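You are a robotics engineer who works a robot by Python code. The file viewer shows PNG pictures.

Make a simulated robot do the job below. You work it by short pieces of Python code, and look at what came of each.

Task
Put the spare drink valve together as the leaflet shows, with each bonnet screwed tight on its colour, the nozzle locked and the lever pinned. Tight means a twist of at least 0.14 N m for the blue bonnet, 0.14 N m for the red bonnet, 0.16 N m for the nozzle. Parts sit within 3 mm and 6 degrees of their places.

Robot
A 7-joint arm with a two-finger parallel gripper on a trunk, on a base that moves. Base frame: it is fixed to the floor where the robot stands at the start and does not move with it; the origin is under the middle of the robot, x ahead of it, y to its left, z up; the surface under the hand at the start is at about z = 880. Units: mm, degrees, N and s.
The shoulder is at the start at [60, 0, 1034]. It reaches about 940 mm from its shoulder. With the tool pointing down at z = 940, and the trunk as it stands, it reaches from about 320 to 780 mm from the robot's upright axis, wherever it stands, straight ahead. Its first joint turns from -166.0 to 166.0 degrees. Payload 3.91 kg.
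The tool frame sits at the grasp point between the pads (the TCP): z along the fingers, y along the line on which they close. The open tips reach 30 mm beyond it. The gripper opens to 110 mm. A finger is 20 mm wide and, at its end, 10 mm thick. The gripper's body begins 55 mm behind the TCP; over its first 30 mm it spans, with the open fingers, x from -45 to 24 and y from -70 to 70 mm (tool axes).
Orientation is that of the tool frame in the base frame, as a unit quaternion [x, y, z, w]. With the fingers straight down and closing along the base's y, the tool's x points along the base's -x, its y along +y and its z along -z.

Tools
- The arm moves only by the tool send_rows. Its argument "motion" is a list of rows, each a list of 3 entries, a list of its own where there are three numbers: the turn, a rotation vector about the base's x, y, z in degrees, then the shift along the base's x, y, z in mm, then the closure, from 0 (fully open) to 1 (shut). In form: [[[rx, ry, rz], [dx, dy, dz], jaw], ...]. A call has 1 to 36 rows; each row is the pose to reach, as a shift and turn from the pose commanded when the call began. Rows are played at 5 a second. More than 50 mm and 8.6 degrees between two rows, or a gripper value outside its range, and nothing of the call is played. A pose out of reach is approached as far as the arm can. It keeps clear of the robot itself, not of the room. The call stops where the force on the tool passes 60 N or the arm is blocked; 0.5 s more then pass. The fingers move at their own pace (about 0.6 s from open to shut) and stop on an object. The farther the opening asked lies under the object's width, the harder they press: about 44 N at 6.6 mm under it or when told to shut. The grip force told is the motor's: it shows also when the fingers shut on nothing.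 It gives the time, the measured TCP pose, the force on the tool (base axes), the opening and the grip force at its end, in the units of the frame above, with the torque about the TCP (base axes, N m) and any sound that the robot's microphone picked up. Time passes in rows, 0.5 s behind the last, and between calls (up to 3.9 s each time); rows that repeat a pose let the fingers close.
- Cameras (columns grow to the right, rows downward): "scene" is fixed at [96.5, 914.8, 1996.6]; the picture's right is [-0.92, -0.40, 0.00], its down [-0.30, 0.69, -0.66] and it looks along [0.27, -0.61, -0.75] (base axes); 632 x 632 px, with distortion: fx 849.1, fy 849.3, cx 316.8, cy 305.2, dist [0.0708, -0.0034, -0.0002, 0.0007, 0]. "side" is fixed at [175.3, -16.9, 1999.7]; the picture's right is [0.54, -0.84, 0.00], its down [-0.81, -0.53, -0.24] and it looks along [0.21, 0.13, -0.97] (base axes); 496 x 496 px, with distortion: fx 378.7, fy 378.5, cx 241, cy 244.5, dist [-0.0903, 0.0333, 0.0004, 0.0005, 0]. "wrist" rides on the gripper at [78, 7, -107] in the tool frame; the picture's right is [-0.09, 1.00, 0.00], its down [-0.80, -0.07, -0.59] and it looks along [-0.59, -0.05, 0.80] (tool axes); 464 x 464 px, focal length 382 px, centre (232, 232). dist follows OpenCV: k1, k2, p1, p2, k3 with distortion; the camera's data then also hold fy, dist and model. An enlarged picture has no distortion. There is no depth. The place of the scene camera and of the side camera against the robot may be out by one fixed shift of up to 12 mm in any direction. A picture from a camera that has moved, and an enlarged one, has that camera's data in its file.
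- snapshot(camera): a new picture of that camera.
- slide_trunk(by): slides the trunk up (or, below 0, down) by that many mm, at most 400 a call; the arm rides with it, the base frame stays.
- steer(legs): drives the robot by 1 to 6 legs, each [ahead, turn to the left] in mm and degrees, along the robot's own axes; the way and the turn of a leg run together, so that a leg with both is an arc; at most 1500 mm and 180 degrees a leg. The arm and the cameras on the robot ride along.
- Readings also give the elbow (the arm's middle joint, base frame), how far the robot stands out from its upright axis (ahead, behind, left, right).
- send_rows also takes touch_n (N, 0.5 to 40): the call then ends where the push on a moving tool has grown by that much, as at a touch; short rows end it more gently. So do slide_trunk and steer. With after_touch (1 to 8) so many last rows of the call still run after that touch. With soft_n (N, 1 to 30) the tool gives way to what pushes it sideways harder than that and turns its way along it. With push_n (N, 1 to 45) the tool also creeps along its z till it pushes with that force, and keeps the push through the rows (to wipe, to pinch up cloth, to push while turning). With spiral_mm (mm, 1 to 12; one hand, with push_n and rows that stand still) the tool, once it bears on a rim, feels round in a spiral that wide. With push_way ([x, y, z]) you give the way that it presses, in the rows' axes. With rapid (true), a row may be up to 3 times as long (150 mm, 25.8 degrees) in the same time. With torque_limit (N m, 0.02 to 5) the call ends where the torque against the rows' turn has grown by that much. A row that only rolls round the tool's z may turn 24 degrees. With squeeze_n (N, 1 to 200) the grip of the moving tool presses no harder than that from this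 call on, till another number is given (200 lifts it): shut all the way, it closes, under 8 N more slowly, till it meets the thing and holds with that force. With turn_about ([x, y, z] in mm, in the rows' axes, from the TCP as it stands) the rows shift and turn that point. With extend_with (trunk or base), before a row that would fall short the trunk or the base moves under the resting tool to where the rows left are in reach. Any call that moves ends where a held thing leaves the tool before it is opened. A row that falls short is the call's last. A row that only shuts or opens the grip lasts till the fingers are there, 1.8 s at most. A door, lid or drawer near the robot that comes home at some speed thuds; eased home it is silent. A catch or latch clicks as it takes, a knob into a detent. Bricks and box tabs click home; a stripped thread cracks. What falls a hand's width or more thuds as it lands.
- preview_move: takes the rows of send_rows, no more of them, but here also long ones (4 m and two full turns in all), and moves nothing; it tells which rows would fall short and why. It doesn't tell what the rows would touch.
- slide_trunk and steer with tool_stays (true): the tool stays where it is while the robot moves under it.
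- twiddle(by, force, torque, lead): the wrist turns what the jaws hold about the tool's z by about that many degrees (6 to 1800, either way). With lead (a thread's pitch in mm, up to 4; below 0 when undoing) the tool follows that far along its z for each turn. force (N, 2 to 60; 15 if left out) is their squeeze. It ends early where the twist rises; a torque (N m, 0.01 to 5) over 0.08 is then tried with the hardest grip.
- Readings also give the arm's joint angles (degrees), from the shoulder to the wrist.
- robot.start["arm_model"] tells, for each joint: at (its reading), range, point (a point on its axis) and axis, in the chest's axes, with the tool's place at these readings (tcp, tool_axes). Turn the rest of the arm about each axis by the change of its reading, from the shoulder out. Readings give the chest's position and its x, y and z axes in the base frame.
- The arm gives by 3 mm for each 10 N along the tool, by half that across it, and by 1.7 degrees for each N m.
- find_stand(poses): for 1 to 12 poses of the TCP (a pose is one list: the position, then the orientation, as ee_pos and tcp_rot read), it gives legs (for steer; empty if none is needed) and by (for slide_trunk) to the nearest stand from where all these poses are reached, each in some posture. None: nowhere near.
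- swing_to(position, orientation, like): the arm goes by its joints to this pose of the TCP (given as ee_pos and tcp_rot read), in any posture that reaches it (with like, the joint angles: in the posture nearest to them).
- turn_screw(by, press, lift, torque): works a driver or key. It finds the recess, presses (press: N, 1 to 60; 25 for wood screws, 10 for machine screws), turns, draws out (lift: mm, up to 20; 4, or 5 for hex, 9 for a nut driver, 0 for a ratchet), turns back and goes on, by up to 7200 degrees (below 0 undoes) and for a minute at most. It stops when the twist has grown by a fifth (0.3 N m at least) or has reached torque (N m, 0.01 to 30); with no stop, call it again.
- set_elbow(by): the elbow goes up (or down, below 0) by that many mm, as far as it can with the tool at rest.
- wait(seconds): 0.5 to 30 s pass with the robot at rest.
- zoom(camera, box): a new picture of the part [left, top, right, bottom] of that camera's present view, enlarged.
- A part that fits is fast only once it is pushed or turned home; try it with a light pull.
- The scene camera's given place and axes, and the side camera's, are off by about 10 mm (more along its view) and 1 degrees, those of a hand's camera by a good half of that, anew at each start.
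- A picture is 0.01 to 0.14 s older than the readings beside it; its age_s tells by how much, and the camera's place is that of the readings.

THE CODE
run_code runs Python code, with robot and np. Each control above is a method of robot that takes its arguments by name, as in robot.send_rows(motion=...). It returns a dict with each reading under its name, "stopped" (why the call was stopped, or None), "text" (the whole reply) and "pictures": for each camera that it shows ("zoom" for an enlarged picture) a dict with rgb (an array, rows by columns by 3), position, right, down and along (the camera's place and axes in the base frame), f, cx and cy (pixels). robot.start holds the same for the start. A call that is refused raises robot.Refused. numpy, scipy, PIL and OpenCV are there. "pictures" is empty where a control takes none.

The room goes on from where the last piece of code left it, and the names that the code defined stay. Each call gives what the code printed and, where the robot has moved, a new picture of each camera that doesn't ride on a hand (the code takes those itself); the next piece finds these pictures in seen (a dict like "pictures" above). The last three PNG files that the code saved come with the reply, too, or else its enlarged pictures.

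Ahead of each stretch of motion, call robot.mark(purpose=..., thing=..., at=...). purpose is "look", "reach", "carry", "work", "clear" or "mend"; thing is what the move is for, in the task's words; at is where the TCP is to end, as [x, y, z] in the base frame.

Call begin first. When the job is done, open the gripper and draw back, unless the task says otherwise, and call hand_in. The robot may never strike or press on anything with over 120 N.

Request:
begin()

```text
The code runs in /workdir/runs/start0.
time: 0.0
ee_pos: [385.4, -47.3, 1193.0]
tcp_rot: [0.0, 1.0, 0.001, 0.0]
ft_force: [0.2, -0.7, -0.8]
wrist_torque: [0.0, 0.01, 0.02]
gripper_width: 109.7
grasp_force: 0.2
joint angles: [0.6, -9.1, -6.4, 108.0, -1.0, 81.1, -6.7]
elbow: [37.8, -4.5, 1414.8]
trunk travel left (down, up): [-479.0, 131.0]
robot x, y, heading: [-0.4, -5.9, -0.1]
stands out: [431.0, 250.0, 258.0, 258.0]
chest position: [-1.5, 0.2, 1034.9]
chest axes: [[1.0, 0.0, 0.0], [0.0, 1.0, -0.0001], [0.0, 0.0001, 1.0]]
at 0 s; pictures: scene, side
```

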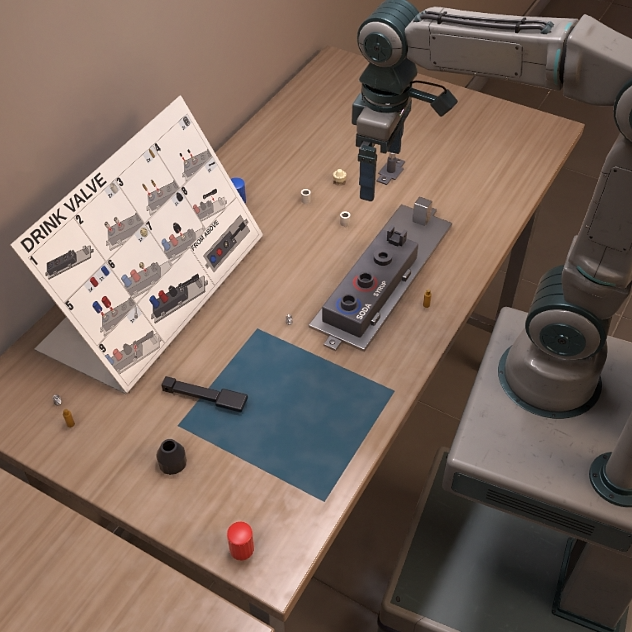

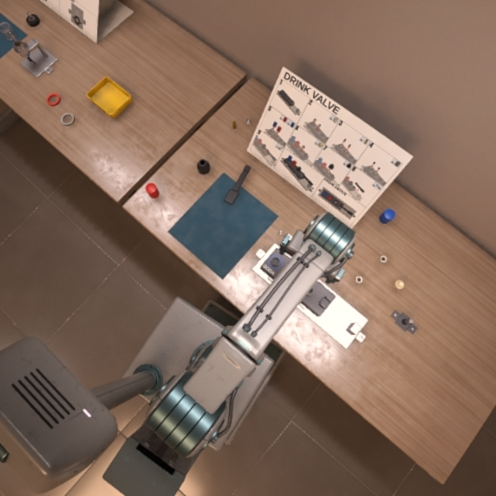

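```python
print(robot.start.keys())
print(robot.start['text'])
print(robot.start['arm_model'])
from PIL import Image
def sv(p,name):
    Image.fromarray(p['rgb']).save(name)
r=robot.zoom(camera='side',box=[240,60,420,240]); p=r['pictures']['zoom']; print(r['text']); print({k:v for k,v in p.items() if k!='rgb'}, p['rgb'].shape); sv(p,'a.png')
r=robot.zoom(camera='scene',box=[0,90,310,400]); p=r['pictures']['zoom']; print(r['text']); sv(p,'b.png')
r=robot.snapshot(camera='wrist'); sv(r['pictures']['wrist'],'c.png')
```

```text
dict_keys(['stopped', 'text', 'time', 'ee_pos', 'tcp_rot', 'ft_force', 'wrist_torque', 'gripper_width', 'grasp_force', 'joint angles', 'elbow', 'trunk travel left (down, up)', 'robot x, y, heading', 'stands out', 'chest position', 'chest axes', 'pictures', 'arm_model'])
time: 0.0
ee_pos: [385.4, -47.3, 1193.0]
tcp_rot: [0.0, 1.0, 0.001, 0.0]
ft_force: [0.2, -0.7, -0.8]
wrist_torque: [0.0, 0.01, 0.02]
gripper_width: 109.7
grasp_force: 0.2
joint angles: [0.6, -9.1, -6.4, 108.0, -1.0, 81.1, -6.7]
elbow: [37.8, -4.5, 1414.8]
trunk travel left (down, up): [-479.0, 131.0]
robot x, y, heading: [-0.4, -5.9, -0.1]
stands out: [431.0, 250.0, 258.0, 258.0]
chest position: [-1.5, 0.2, 1034.9]
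chest axes: [[1.0, 0.0, 0.0], [0.0, 1.0, -0.0001], [0.0, 0.0001, 1.0]]
{'at': [0.56, -9.15, -6.43, 107.98, -1.03, 81.11, -6.74], 'range': [[-164.0, 164.0], [-84.0, 118.0], [-147.0, 147.0], [2.0, 147.0], [-164.0, 164.0], [-115.0, 115.0], [-172.0, 172.0]], 'point': [[60.0, -0.1, -159.9], [60.0, -0.1, 0.1], [41.9, 0.1, 112.6], [36.6, -4.1, 381.2], [152.2, -18.5, 401.2], [385.7, -46.1, 364.5], [385.7, -46.1, 294.5]], 'axis': [[0.0, 0.0001, -1.0], [0.0098, 1.0, 0.0001], [-0.159, 0.0015, 0.9873], [0.1202, 0.9926, 0.0179], [0.9811, -0.1161, -0.1545], [0.1175, 0.9931, 0.0001], [0.0, 0.0001, -1.0]], 'slides': [False, False, False, False, False, False, False], 'tcp': [385.7, -46.1, 159.5], 'tool_axes': [[-1.0, 0.0001, 0.0], [0.0001, 1.0, 0.0001], [0.0, 0.0001, -1.0]]}
2.65 times; it has an f, cx and cy of its own
{'position': array([ 175.3,  -16.9, 1999.7]), 'right': array([ 0.5429, -0.8398,  0.    ]), 'down': array([-0.8144, -0.5264, -0.2442]), 'along': array([ 0.2051,  0.1326, -0.9697]), 'f': 1003.7, 'cx': 3.2, 'cy': 507.9, 'age_s': 0.104} (496, 496, 3)
2.05 times; it has an f, cx and cy of its own
at 0 s; pictures: a.png, b.png, c.png
```

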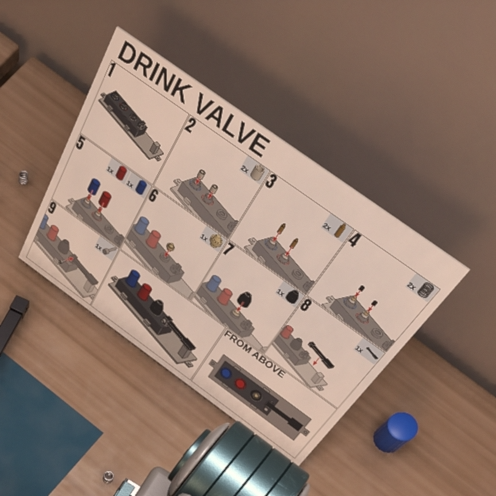

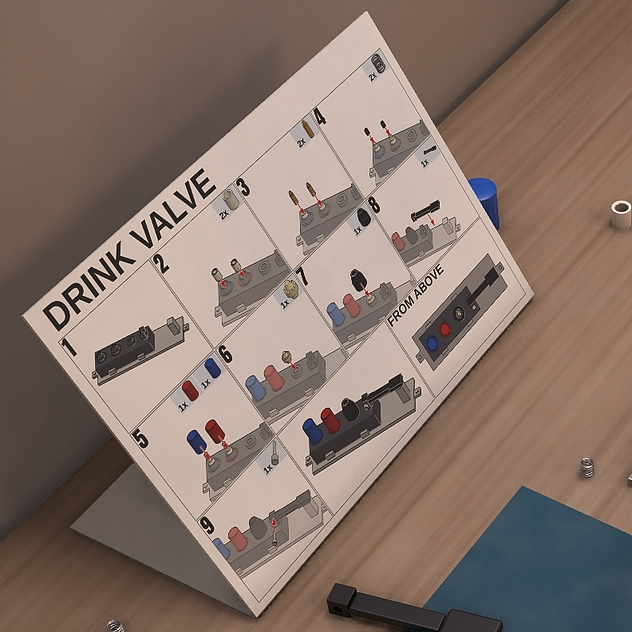

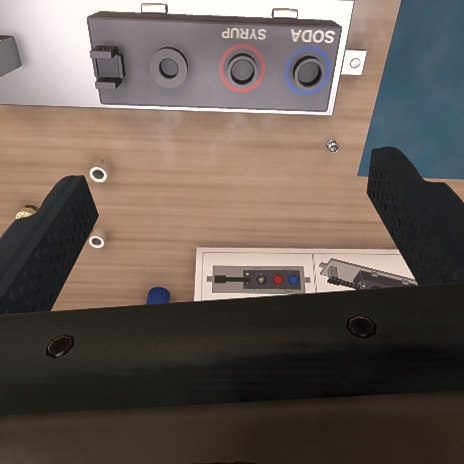

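```python
import cv2
from scipy.spatial.transform import Rotation as R
def ray(p,u,v):
    if 'dist' in p and p['dist'] is not None:
        K=np.array([[p['f'],0,p['cx']],[0,p.get('fy',p['f']),p['cy']],[0,0,1.]])
        x,y=cv2.undistortPoints(np.array([[[u,v]]],float),K,np.array(p['dist'],float))[0,0]
    else:
        x,y=(u-p['cx'])/p['f'],(v-p['cy'])/p['f']
    d=np.array(p['right'])*x+np.array(p['down'])*y+np.array(p['along'])
    return np.array(p['position'],float),d/np.linalg.norm(d)
def onz(p,u,v,z):
    o,d=ray(p,u,v); return o+d*(z-o[2])/d[2]
def proj(p,P):
    P=np.atleast_2d(np.array(P,float))-np.array(p['position'])
    x=P@np.array(p['right']);y=P@np.array(p['down']);z=P@np.array(p['along'])
    x=x/z;y=y/z
    fy=p['f']
    if 'dist' in p and p['dist'] is not None:
        k1,k2,p1,p2,k3=p['dist']; r2=x*x+y*y; f=1+k1*r2+k2*r2*r2+k3*r2**3
        x,y=x*f+2*p1*x*y+p2*(r2+2*x*x), y*f+p1*(r2+2*y*y)+2*p2*x*y
        fy=p.get('fy',fy)
    return np.c_[p['f']*x+p['cx'],fy*y+p['cy']].squeeze()
def tri(rays):
    A=np.zeros((3,3));b=np.zeros(3)
    for o,d in rays:
        M=np.eye(3)-np.outer(d,d);A+=M;b+=M@o
    P=np.linalg.solve(A,b)
    return P,[round(float(np.linalg.norm(np.cross(P-o,d))),2) for o,d in rays]
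def zoom(cam,u,v,h):
    return robot.zoom(camera=cam,box=[int(round(u-h)),int(round(v-h)),int(round(u-h))+int(2*h),int(round(v-h))+int(2*h)])['pictures']['zoom']
S0=robot.start['pictures']['scene']; D0=robot.start['pictures']['side']
print({k:v for k,v in S0.items() if k!='rgb'})
np.set_printoptions(precision=2,suppress=True,linewidth=150)
cs=[(11,245),(180,96),(262,236),(126,391)]
cd=[(282,67),(412,157),(355,228),(247,149)]
C=[]
for a,b in zip(cs,cd):
    P,e=tri([ray(S0,*a),ray(D0,*b)]);print(P,e);C.append(P)
C=np.array(C)
def rect(cam,base,a0,a1,b0,b1,n=640):
    def pt(a,b): return C[0]*(1-a)*(1-b)+C[1]*a*(1-b)+C[2]*a*b+C[3]*(1-a)*b
    Q=np.array([pt(a0,b0),pt(a1,b0),pt(a1,b1),pt(a0,b1)])
    uv=proj(base,Q); c=(uv.max(0)+uv.min(0))/2; h=(uv.max(0)-uv.min(0)).max()/2
    p=zoom(cam,c[0],c[1],np.ceil(h))
    uv=proj(p,Q)
    w=np.linalg.norm(Q[1]-Q[0]);hh=np.linalg.norm(Q[3]-Q[0])
    m=int(n*hh/w)
    H=cv2.getPerspectiveTransform(uv.astype('f4'),np.array([[0,0],[n,0],[n,m],[0,m]],'f4'))
    return cv2.warpPerspective(p['rgb'],H,(n,m),flags=cv2.INTER_CUBIC)
for j,(b0,b1) in enumerate([(0.1,0.45),(0.38,0.73),(0.66,1.01)]):
    ims=[rect('scene',S0,i*.24,i*.24+.28,b0,b1,500) for i in range(4)]
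    m=min(i.shape[0] for i in ims)
    ims=[i[:m] for i in ims]
    Image.fromarray(np.vstack([np.hstack(ims[:2]),np.hstack(ims[2:])])).save(f'l{j}.png')
```

```text
{'position': array([  96.5,  914.8, 1996.6]), 'right': array([-0.9158, -0.4017,  0.    ]), 'down': array([-0.3009,  0.686 , -0.6625]), 'along': array([ 0.2661, -0.6067, -0.7491]), 'f': 849.1, 'cx': 316.8, 'cy': 305.2, 'fy': 849.3, 'dist': array([ 0.0708, -0.0034, -0.0002,  0.0007,  0.    ]), 'model': 'radial', 'age_s': 0.1}
[ 851.22  283.2  1126.68] [4.41, 4.41]
[ 812.9  -142.88 1118.2 ] [9.14, 9.14]
[ 668.17 -135.54  848.21] [5.37, 5.37]
[701.01 297.91 871.76] [2.96, 2.96]
at 0 s; pictures: l0.png, l1.png, l2.png
```

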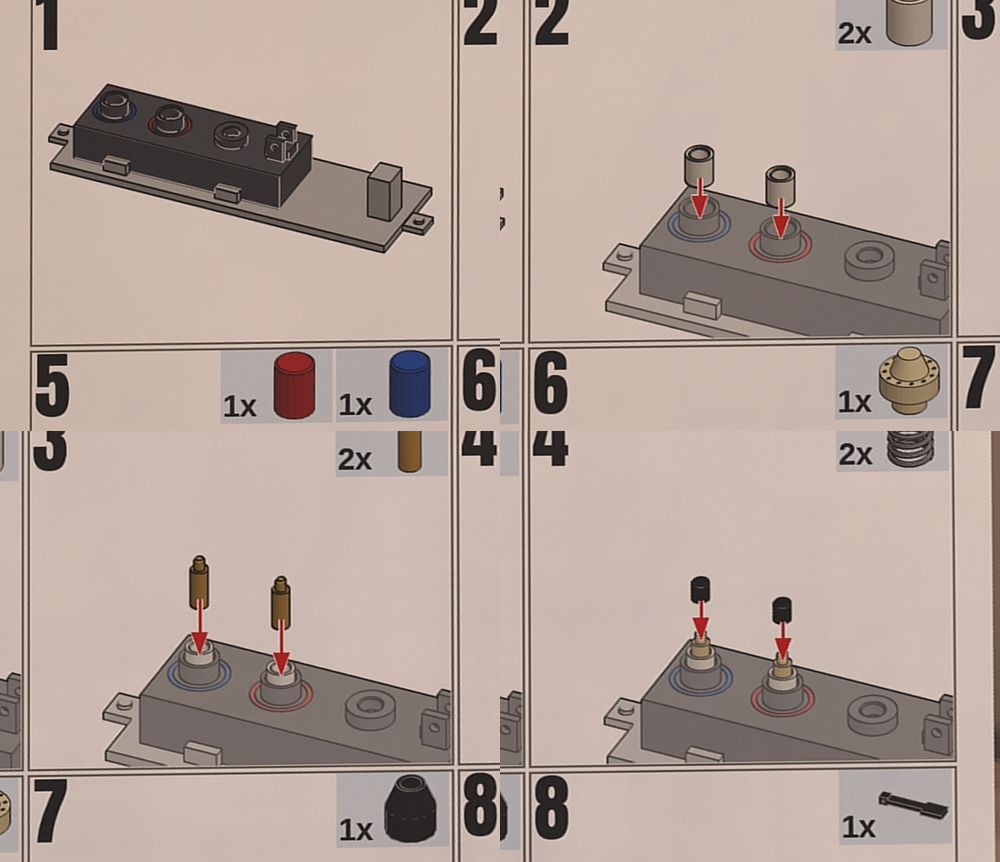

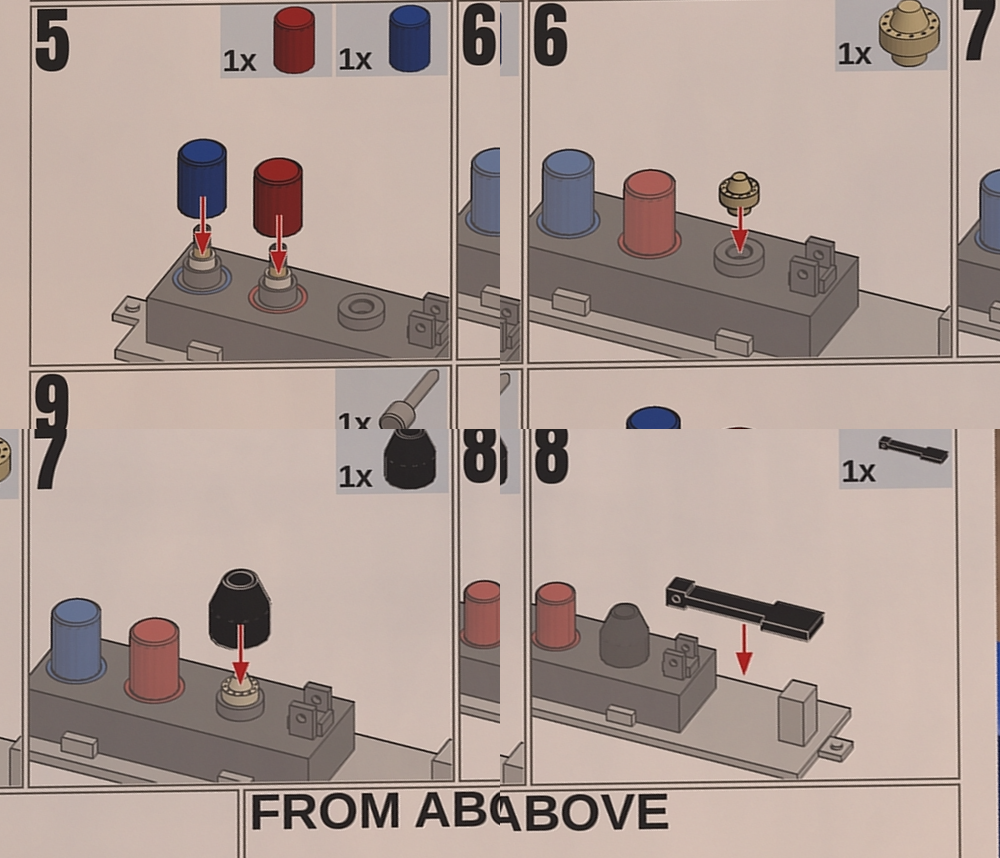

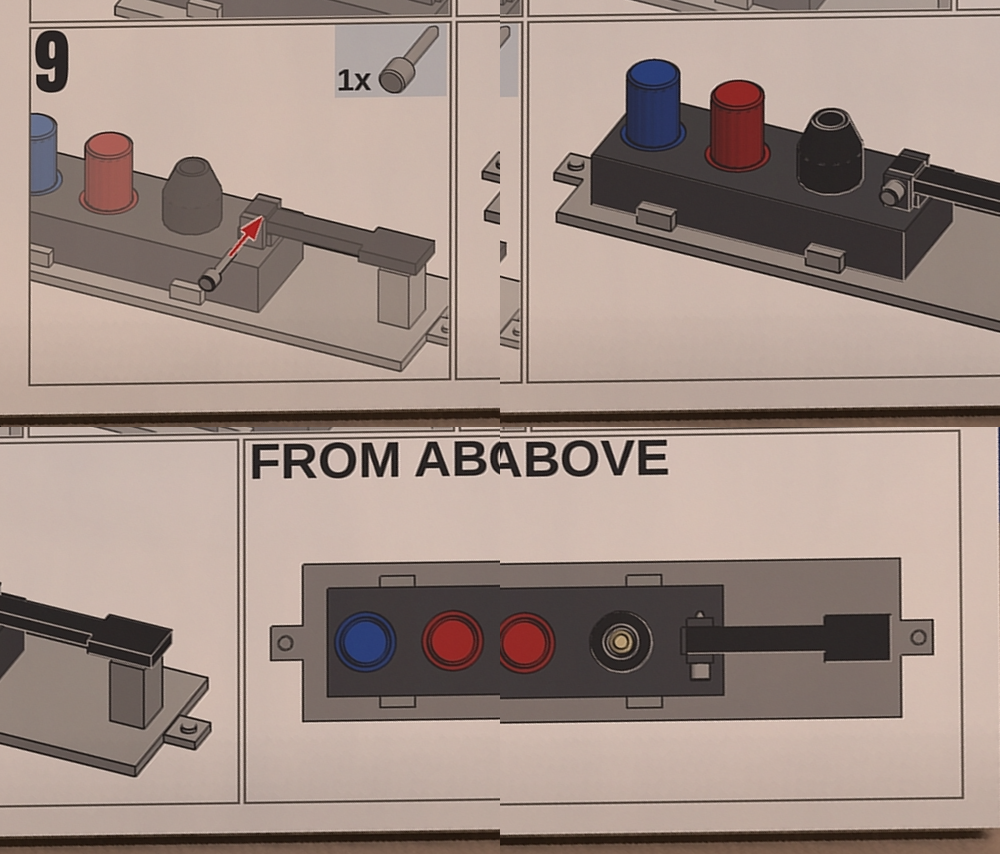

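```python
def grid(ps,name,n=400,cols=3):
    ims=[cv2.resize(p['rgb'] if isinstance(p,dict) else p,(n,n),interpolation=cv2.INTER_AREA) for p in ps]
    while len(ims)%cols: ims.append(np.zeros_like(ims[0]))
    Image.fromarray(np.vstack([np.hstack(ims[i:i+cols]) for i in range(0,len(ims),cols)])).save(name)
Z={}
for k,(u,v) in dict(a=(350,190),b=(365,295),c=(405,225),d=(205,420)).items():
    Z[k]=zoom('scene',u,v,55)
grid([Z[k] for k in 'abcd'],'a.png',632,2)
for k,(u,v) in dict(e=(60,410),f=(240,540),g=(290,320),h=(427,298),i=(390,170),j=(240,190)).items():
    Z[k]=zoom('scene',u,v,30)
grid([Z[k] for k in 'efghij'],'b.png',421,3)
for k,(u,v) in dict(k=(390,300),l=(385,240),m=(220,185),n=(240,122),o=(152,190),p=(345,325)).items():
    Z[k]=zoom('side',u,v,40)
grid([Z[k] for k in 'klmnop'],'c.png',496,3)
```

```text
at 0 s; pictures: a.png, b.png, c.png
```

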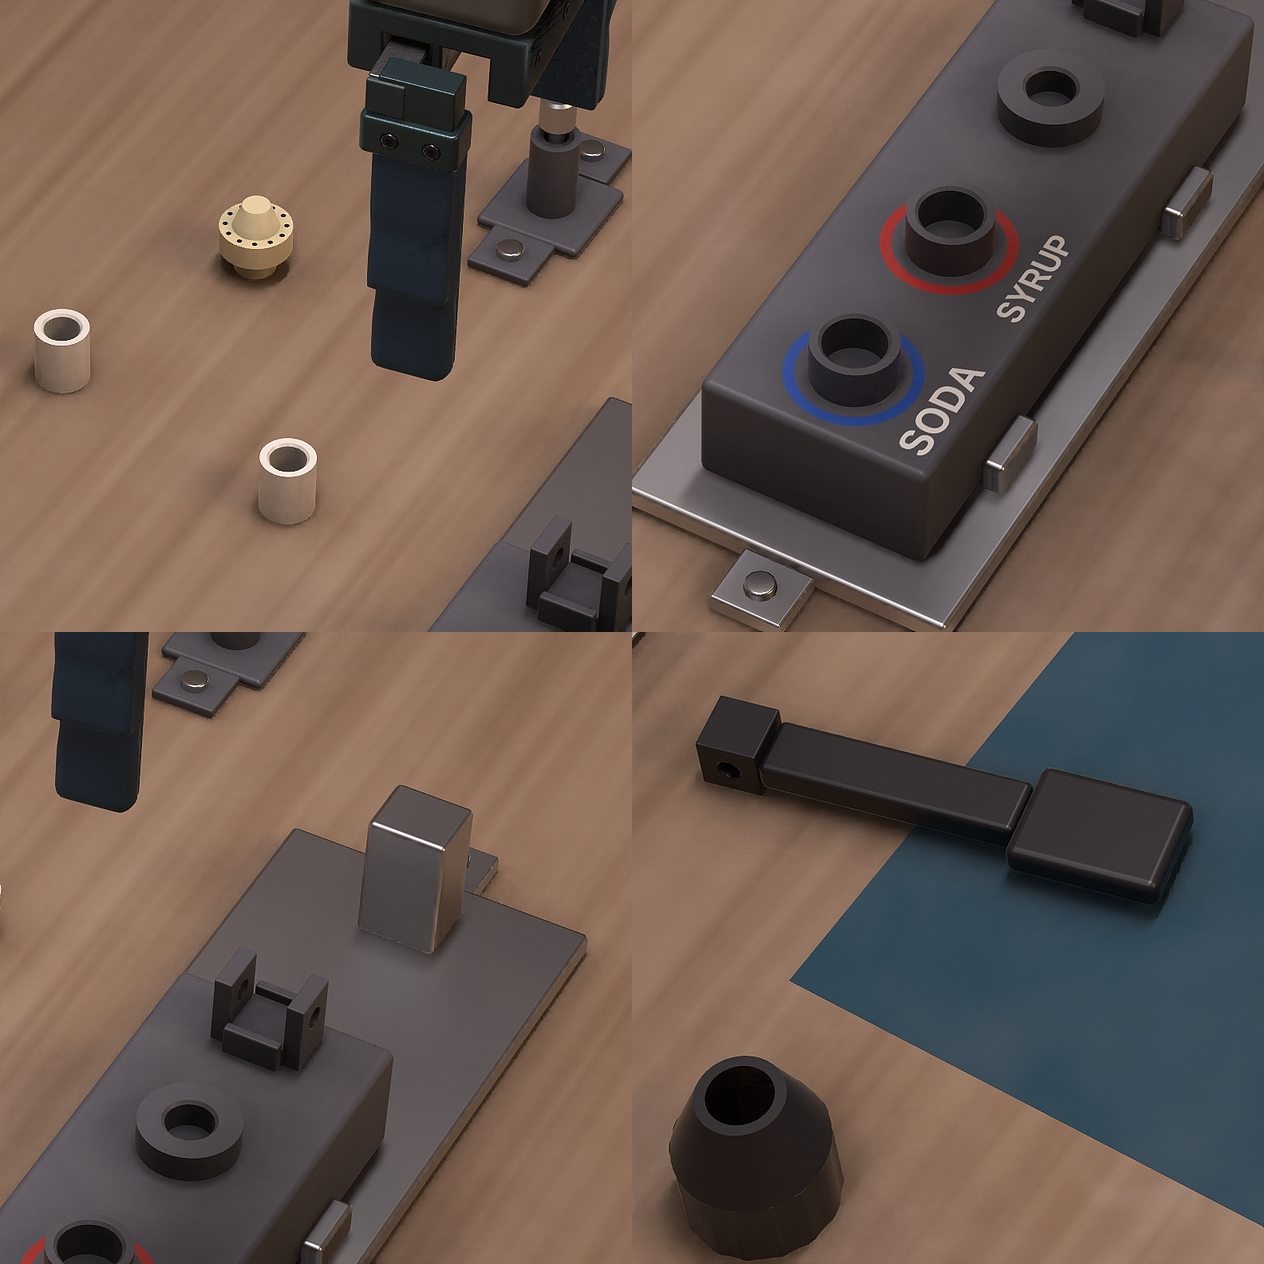

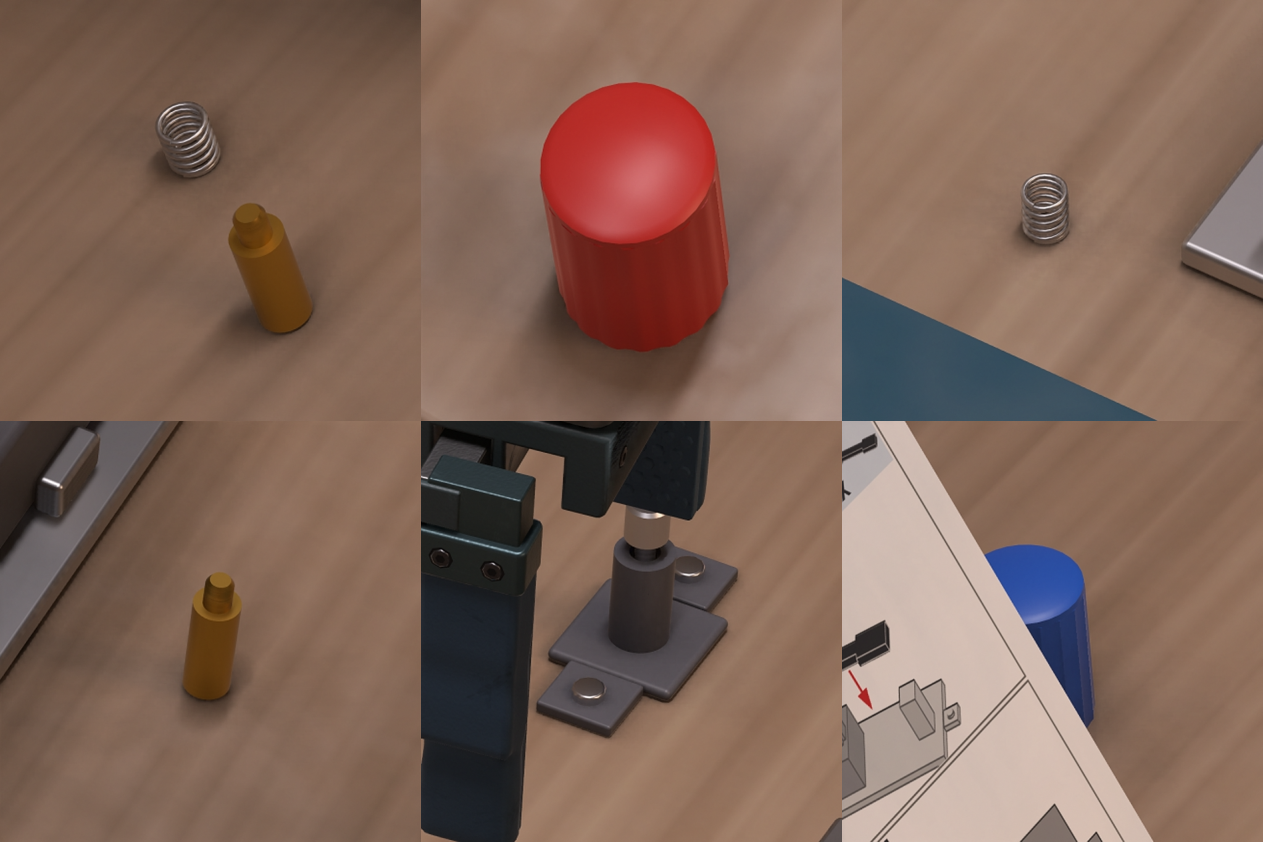

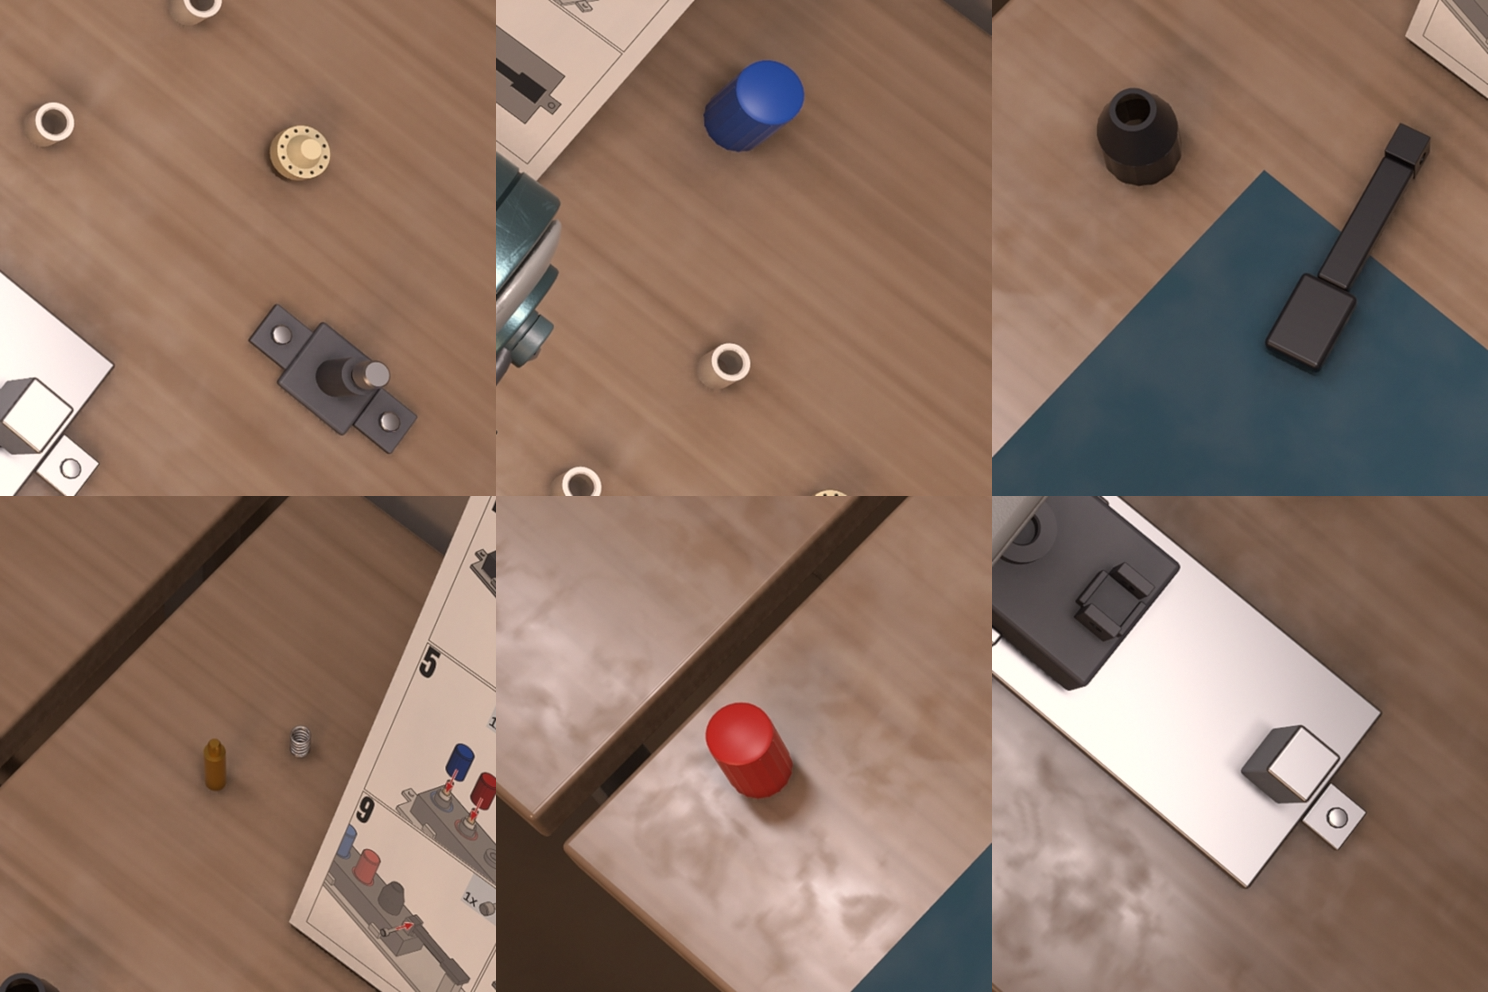

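```python
r=robot.snapshot(camera='wrist'); W0=r['pictures']['wrist']; print(r['text']); print({k:v for k,v in W0.items() if k!='rgb'})
for k,(u,v) in dict(w1=(308,70),w2=(243,70),w3=(170,68),w4=(108,66),w5=(98,172),w6=(97,240),w7=(335,140),w8=(40,215),w9=(352,62)).items():
    Z[k]=zoom('wrist',u,v,39)
grid([Z['w%d'%k] for k in range(1,10)],'a.png',464,3)
for k,(u,v) in dict(w10=(70,200),w11=(400,180),w12=(60,345),w13=(362,326)).items():
    Z[k]=zoom('wrist',u,v,50)
grid([np.clip(255*(Z['w%d'%k]['rgb']/255.)**0.5,0,255).astype('u1') for k in range(10,14)],'b.png',464,2)
Z['hand']=zoom('scene',400,120,90); sv(Z['hand'],'c.png')
print({k:v for k,v in Z['w1'].items() if k!='rgb'})
```

```text
taken
{'position': array([ 309.8,  -38.6, 1299.9]), 'right': array([ 0.09,  1.  , -0.  ]), 'down': array([ 0.8 , -0.07,  0.6 ]), 'along': array([ 0.59, -0.05, -0.8 ]), 'f': 382.3, 'cx': 232.0, 'cy': 232.0, 'age_s': 0.037}
{'position': array([ 309.8,  -38.6, 1299.9]), 'right': array([ 0.09,  1.  , -0.  ]), 'down': array([ 0.8 , -0.07,  0.6 ]), 'along': array([ 0.59, -0.05, -0.8 ]), 'f': 2274.1, 'cx': -220.1, 'cy': 1195.7, 'age_s': 0.037}
at 0 s; pictures: a.png, b.png, c.png
```

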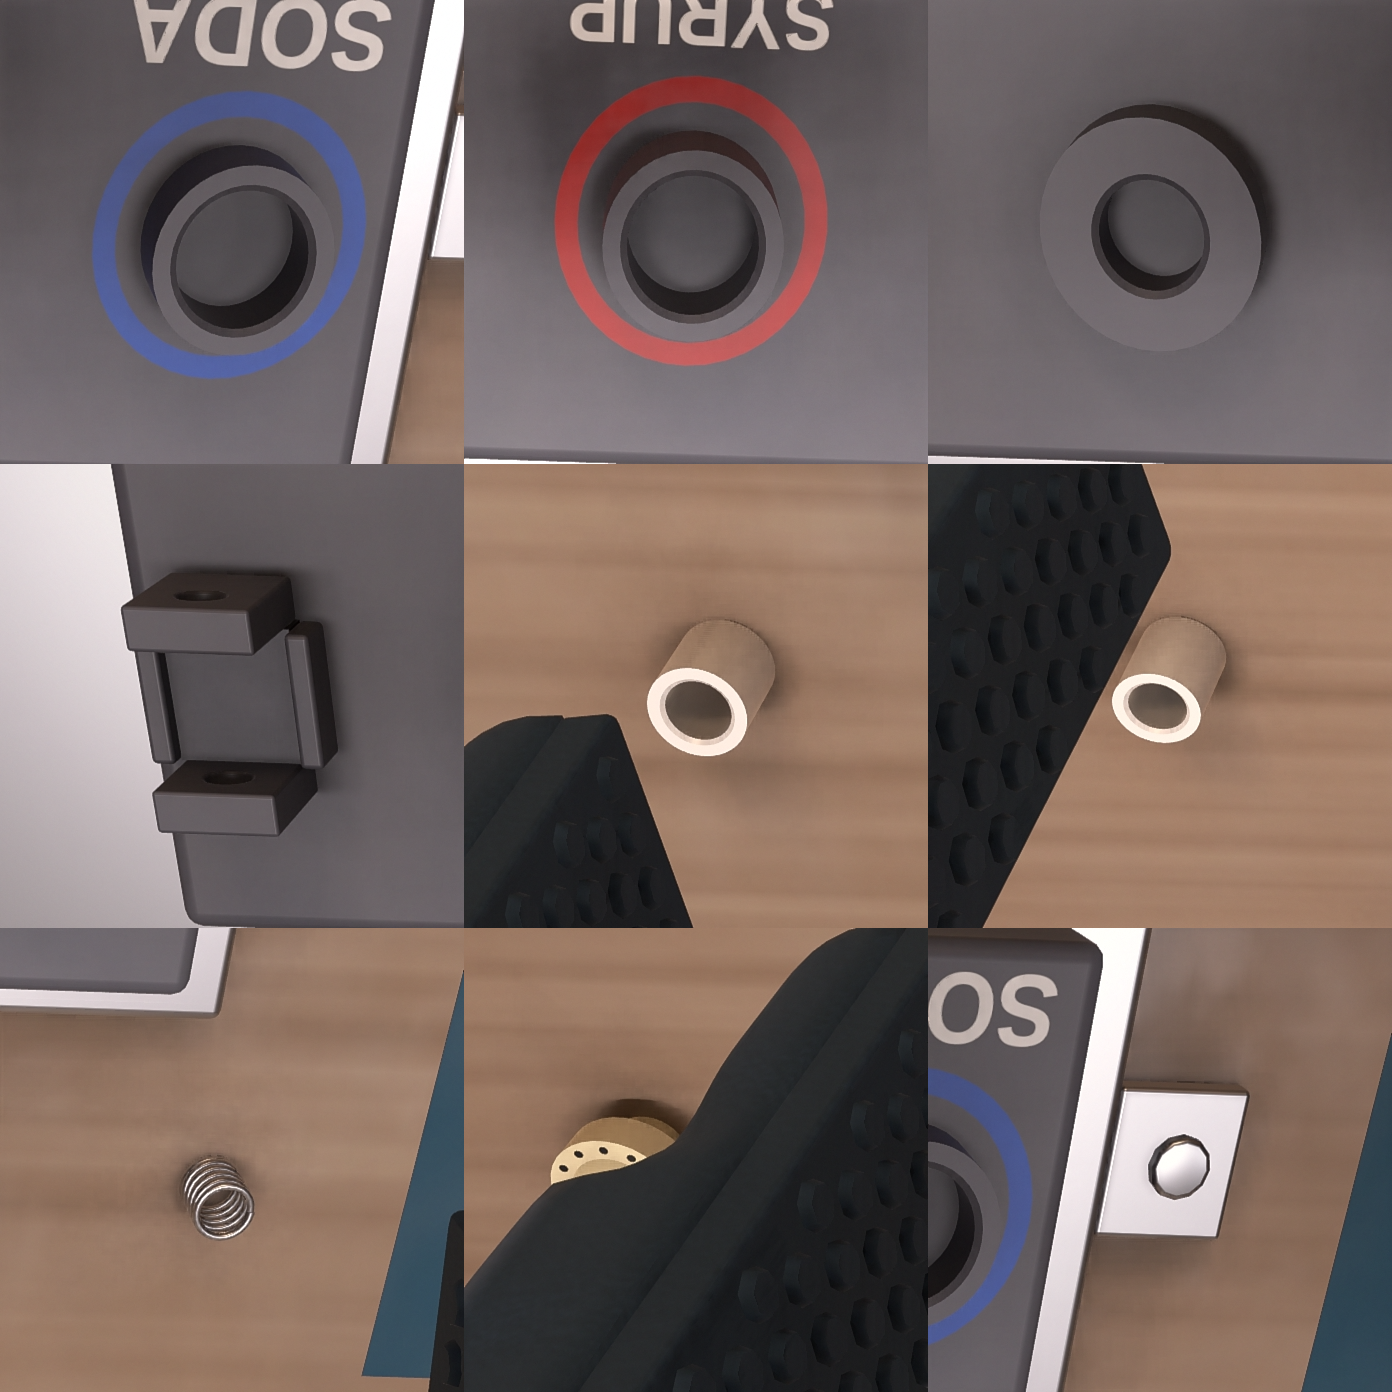

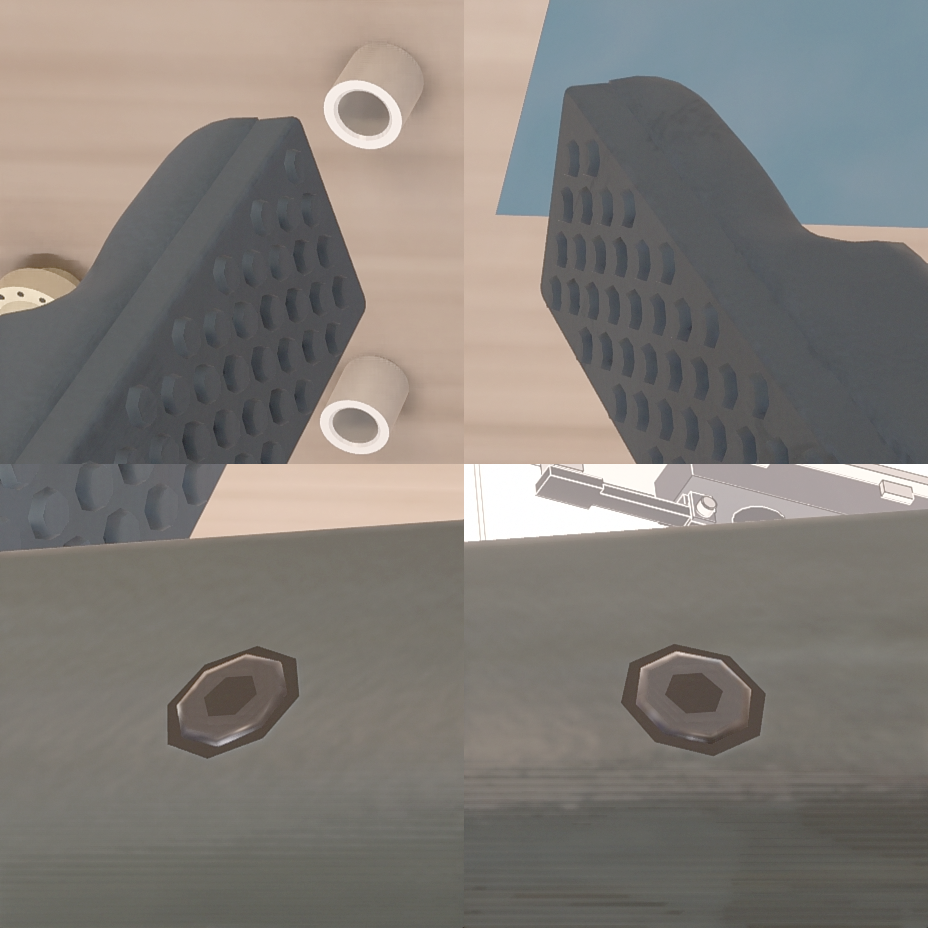

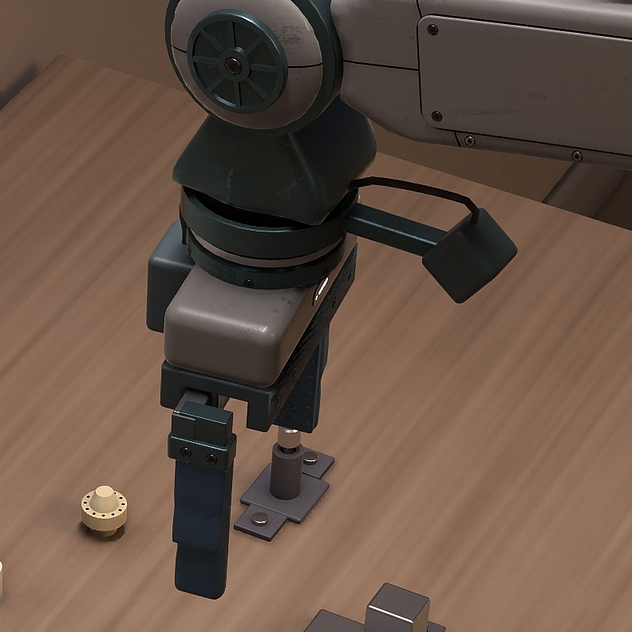

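```python
from scipy.optimize import least_squares
from scipy.ndimage import map_coordinates, gaussian_filter
np.set_printoptions(precision=3,suppress=True,linewidth=150)
ST=robot.start
CAL=dict(wrist=np.zeros(6),scene=np.zeros(6),side=np.zeros(6))
def kind(p):
    if np.allclose(p['position'],S0['position']): return 'scene'
    if np.allclose(p['position'],D0['position']): return 'side'
    return 'wrist'
def cor(p,c=None):
    if p.get('cor'): return p
    c=CAL[kind(p)] if c is None else c
    M=np.c_[p['right'],p['down'],p['along']]
    U,_,V=np.linalg.svd(M);M=U@V
    q=dict(p); q['position']=np.array(p['position'])+M@c[:3]
    M2=M@R.from_rotvec(np.radians(c[3:])).as_matrix()
    q['right'],q['down'],q['along']=M2.T; q['cor']=True
    return q
OV=[]
def circ(p,u,v,z,r0,w=1.0,arc=None,show=True,sign=0):
    q=cor(p); c=onz(q,u,v,z); g=gaussian_filter(p['rgb'].astype(float),(1,1,0)); r=r0
    th=np.radians(np.arange(0,360,3.) if arc is None else np.linspace(arc[0],arc[1],90))
    for it,ww in enumerate([w,w*.7,w*.4]):
        rs=r+np.linspace(-ww,ww,41)
        P=np.stack([c[0]+np.outer(np.cos(th),rs),c[1]+np.outer(np.sin(th),rs),np.full((len(th),41),z)],-1).reshape(-1,3)
        uv=proj(q,P)
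        I=np.stack([map_coordinates(g[...,k],[uv[:,1]-.5,uv[:,0]-.5],order=3,mode='nearest') for k in range(3)],-1).reshape(len(th),41,3)
        G=np.linalg.norm(np.gradient(I,axis=1),axis=2) if sign==0 else sign*np.gradient(I.sum(2),axis=1)
        k=G.argmax(1); wt=np.maximum(G.max(1),1e-6); wt=np.minimum(wt/np.median(wt),1)
        E=np.c_[c[0]+np.cos(th)*rs[k],c[1]+np.sin(th)*rs[k]]
        s=least_squares(lambda x:wt*(np.hypot(E[:,0]-x[0],E[:,1]-x[1])-x[2]),[c[0],c[1],r],loss='cauchy',f_scale=0.15*ww)
        c[:2]=s.x[:2]; r=s.x[2]
    uvc=proj(q,c)
    if show:
        im=p['rgb'].copy(); t=np.radians(np.arange(0,360,10.))
        pts=proj(q,np.c_[c[0]+r*np.cos(t),c[1]+r*np.sin(t),np.full(len(t),z)])
        h=np.abs(pts-uvc).max()*1.5; s_=150/h
        A=np.array([[s_,0,150-s_*(uvc[0]-.5)],[0,s_,150-s_*(uvc[1]-.5)]])
        im=cv2.warpAffine(im,A,(300,300),flags=cv2.INTER_CUBIC)
        im=(255*(im/255.)**0.7).astype('u1')
        for a in list(pts)+[uvc]: cv2.circle(im,tuple(np.round(150+s_*(a-uvc)).astype(int)),1,(0,255,0),-1)
        OV.append(im)
    return uvc,c,r,float(np.median(np.abs(s.fun)))
OBS=[]
def ob(name,p,uv,sig=1.0): OBS.append((name,p,np.array(uv,float),sig))
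def oc(name,p,u,v,z,r0,w=1.0,sig=0.7,**k):
    uv,c,r,e=circ(p,u,v,z,r0,w,**k); print(name,kind(p),uv,c,'r %.2f e %.3f'%(r,e)); ob(name,p,uv,sig)
def ov(name='o.png',cols=5):
    grid(list(OV),name,300,min(cols,len(OV))); OV.clear()
for n,l in dict(sl1=[('a',288,456),('k',54,121),('w5',233,248)],sl2=[('a',62,327),('l',235,362),('w6',229,244)],pb=[('b',222,346),('w1',243,261)],pr=[('b',317,214),('w2',229,247)],pn=[('b',419,88),('w3',223,236)],sc=[('b',129,582),('w9',254,238)]).items():
    print(n,*tri([ray(Z[k],u,v) for k,u,v in l]))
for k,a,b,z in [('w5',(183,243),(283,254),900),('w2',(156,247),(302,247),930),('w2',(139,247),(320,247),930),('w3',(164,236),(282,236),925),('w3',(113,230),(333,240),925)]:
    print(k,np.linalg.norm(onz(Z[k],*a,z)-onz(Z[k],*b,z)))
```

```text
sl1 [ 522.123 -221.213  881.424] [13.34, 8.67, 4.95]
sl2 [ 622.534 -255.487  877.793] [11.19, 10.39, 1.99]
pb [418.733  24.578 934.136] [10.26, 10.26]
pr [412.198 -36.69  933.458] [11.07, 11.07]
pn [ 404.349 -104.202  928.314] [11.39, 11.39]
sc [424.29   79.447 884.625] [10.06, 10.06]
w5 19.357238675048286
w2 22.575862528348914
w2 27.987875016514373
w3 18.39349815382956
w3 34.170225173988264
at 0 s; pictures: none, as the robot has not moved
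```

```python
def pose(r): return np.array(r['ee_pos'],float),R.from_quat(r['tcp_rot'])
def tw(r,pt): 
    p,q=pose(r); return p+q.apply(pt)
for k,y in (('w10',-55),('w11',55)):
    print(proj(Z[k],tw(ST,[[10,y,30],[-10,y,30]])))
print(proj(Z['a'],tw(ST,[[10,65,30],[-10,65,30]])))
p,q=pose(ST)
print(q.inv().apply(W0['position']-p), q.inv().apply([W0['right'],W0['down'],W0['along']]), ST['tcp_rot'], repr(W0['right'].tolist()))
oc('sl1',Z['a'],288,456,902,9.7); oc('sl1',Z['k'],54,121,902,9.7); oc('sl1',Z['w5'],233,248,902,9.7)
oc('sl2',Z['a'],62,327,902,9.7); oc('sl2',Z['l'],235,362,902,9.7); oc('sl2',Z['w6'],229,244,902,9.7)
oc('pb',Z['b'],222,346,934,11.2); oc('pb',Z['w1'],243,261,934,11.2,.6)
oc('pr',Z['b'],317,214,934,11.2); oc('pr',Z['w2'],229,247,934,11.2,.6)
oc('pn',Z['b'],419,88,930,9.1); oc('pn',Z['w3'],223,236,930,9.1,.6)
oc('rb',Z['b'],222,374,920,22); oc('rb',Z['w1'],229,236,920,22)
oc('rr',Z['b'],317,244,920,22); oc('rr',Z['w2'],227,224,920,22)
ov()
```

```text
[[314.669  94.897]
 [382.079 288.419]]
[[ 83.953  83.207]
 [ 56.474 291.962]]
[[537.458 398.405]
 [464.059 377.33 ]]
[  75.6      8.914 -106.882] [[-0.088  0.996  0.003]
 [-0.8   -0.07  -0.595]
 [-0.593 -0.055  0.803]] [0.0, 1.0, 0.001, 0.0] [0.0885, 0.9961, -0.0008]
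sl1 scene [288.236 457.484] [ 527.964 -202.899  902.   ] r 9.44 e 0.019
sl1 side [ 54.803 121.542] [ 506.839 -216.739  902.   ] r 9.54 e 0.021
sl1 wrist [233.254 248.724] [ 506.919 -213.116  902.   ] r 9.64 e 0.021
sl2 scene [ 61.853 327.219] [ 623.122 -232.255  902.   ] r 9.44 e 0.018
sl2 side [234.978 362.125] [ 601.888 -249.266  902.   ] r 9.54 e 0.018
sl2 wrist [228.545 244.716] [ 604.174 -245.003  902.   ] r 9.69 e 0.020
pb scene [223.327 347.068] [429.02   22.832 934.   ] r 11.16 e 0.118
pb wrist [243.273 262.72 ] [408.412  23.76  934.   ] r 11.15 e 0.011
pr scene [319.053 214.49 ] [422.949 -37.951 934.   ] r 9.83 e 0.019
pr wrist [229.063 248.344] [400.881 -37.402 934.   ] r 11.16 e 0.011
pn scene [419.325  86.293] [ 415.82  -104.427  930.   ] r 8.82 e 0.030
pn wrist [222.751 237.76 ] [ 392.608 -104.655  930.   ] r 9.10 e 0.010
rb scene [221.675 372.243] [430.078  20.485 920.   ] r 20.97 e 0.022
rb wrist [228.535 240.036] [408.524  23.708 920.   ] r 21.55 e 0.019
rr scene [317.335 243.517] [423.309 -39.092 920.   ] r 20.98 e 0.033
rr wrist [227.051 226.017] [400.991 -37.43  920.   ] r 21.56 e 0.019
at 0 s; pictures: o.png
```

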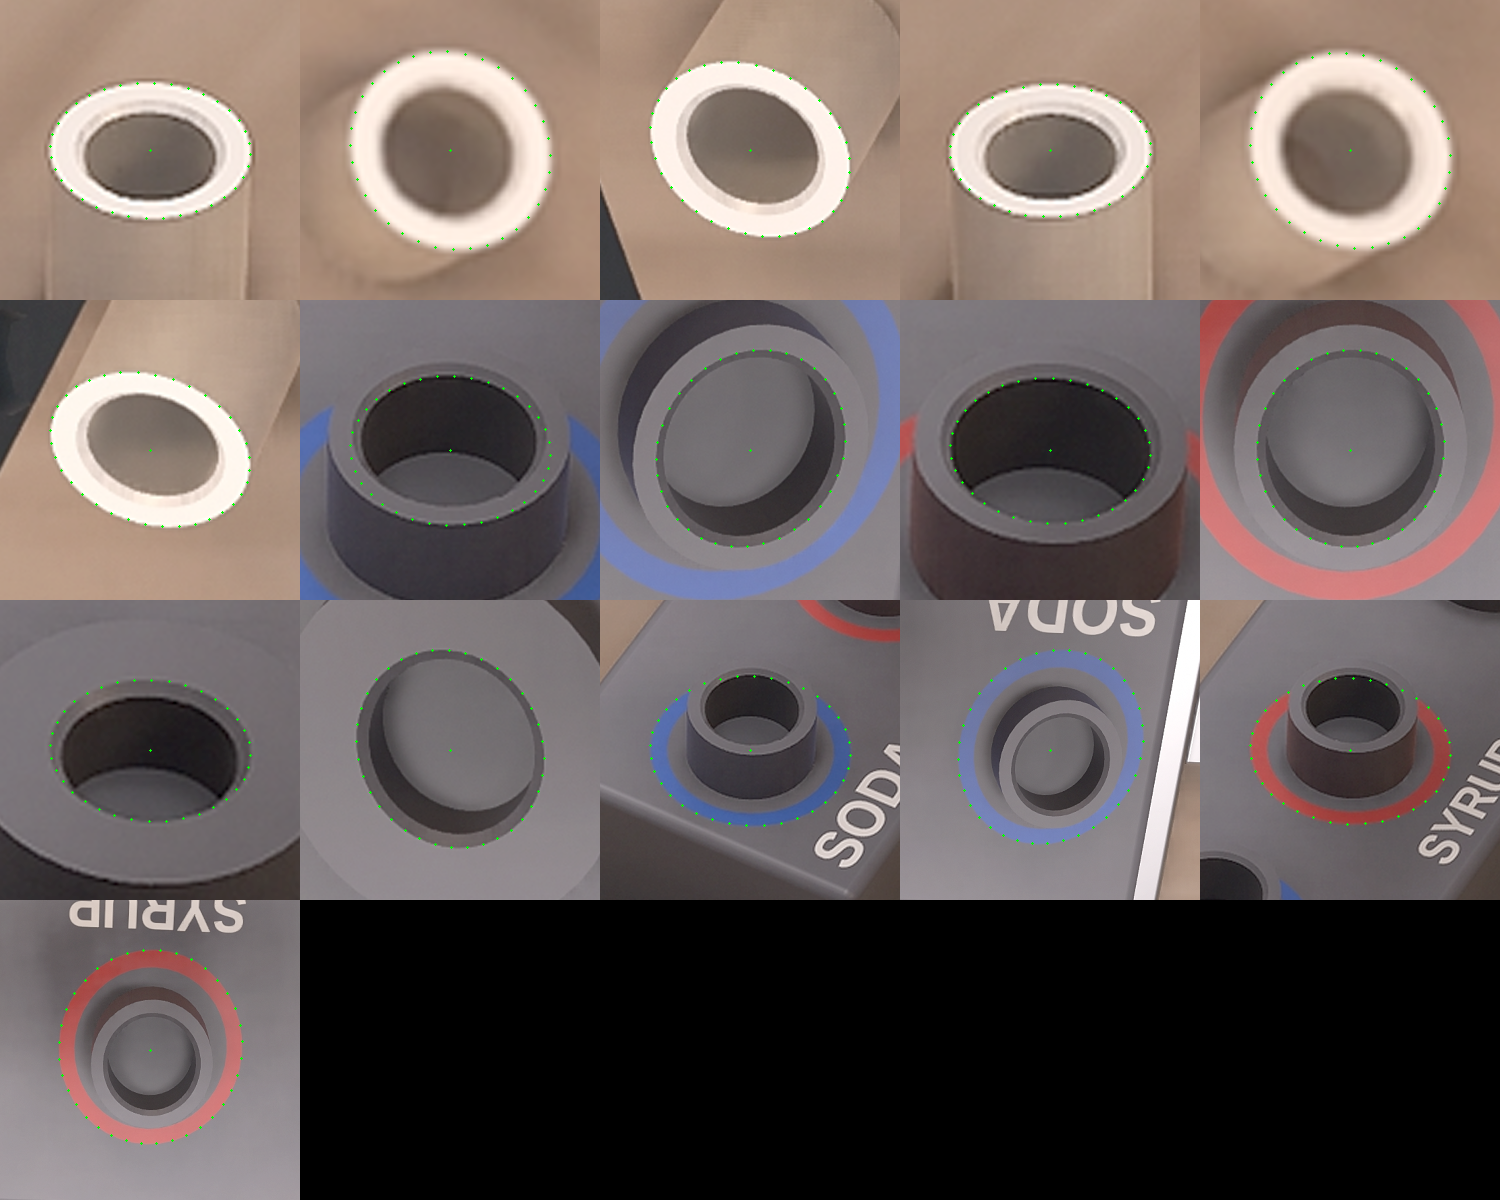

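```python
OBS[:]=[o for o in OBS if not(o[0] in('pb','pr') and kind(o[1])=='scene')]
sp=[(258,328),(394,390),(324,500),(178,426),(11,245),(180,96),(262,236),(126,391)]
dp=[(224,173),(278,217),(224,277),(169,232),(282,67),(412,157),(355,228),(247,149)]
for i,(a,b) in enumerate(zip(sp,dp)):
    Z['s%d'%i]=zoom('scene',max(a[0],40),a[1],40); Z['d%d'%i]=zoom('side',*b,40)
def crop(p,u,v,h=30,n=300):
    u,v=int(round(u)),int(round(v)); s=n/(2*h)
    A=np.array([[s,0,-s*(u-h-.5)-.5],[0,s,-s*(v-h-.5)-.5]])
    im=cv2.warpAffine(p['rgb'],A,(n,n),flags=cv2.INTER_CUBIC)
    cv2.putText(im,f'{u-h},{v-h} x{s:.1f}',(2,12),0,.4,(0,255,0),1); return im
ims=[]
for i,a in enumerate(sp):
    o,d=ray(S0,*a); ims.append(crop(Z['s%d'%i],*proj(Z['s%d'%i],o+d*1000)))
for i,a in enumerate(dp):
    o,d=ray(D0,*a); ims.append(crop(Z['d%d'%i],*proj(Z['d%d'%i],o+d*1000)))
grid(ims,'a.png',300,4)
```

```text
at 0 s; pictures: a.png
```

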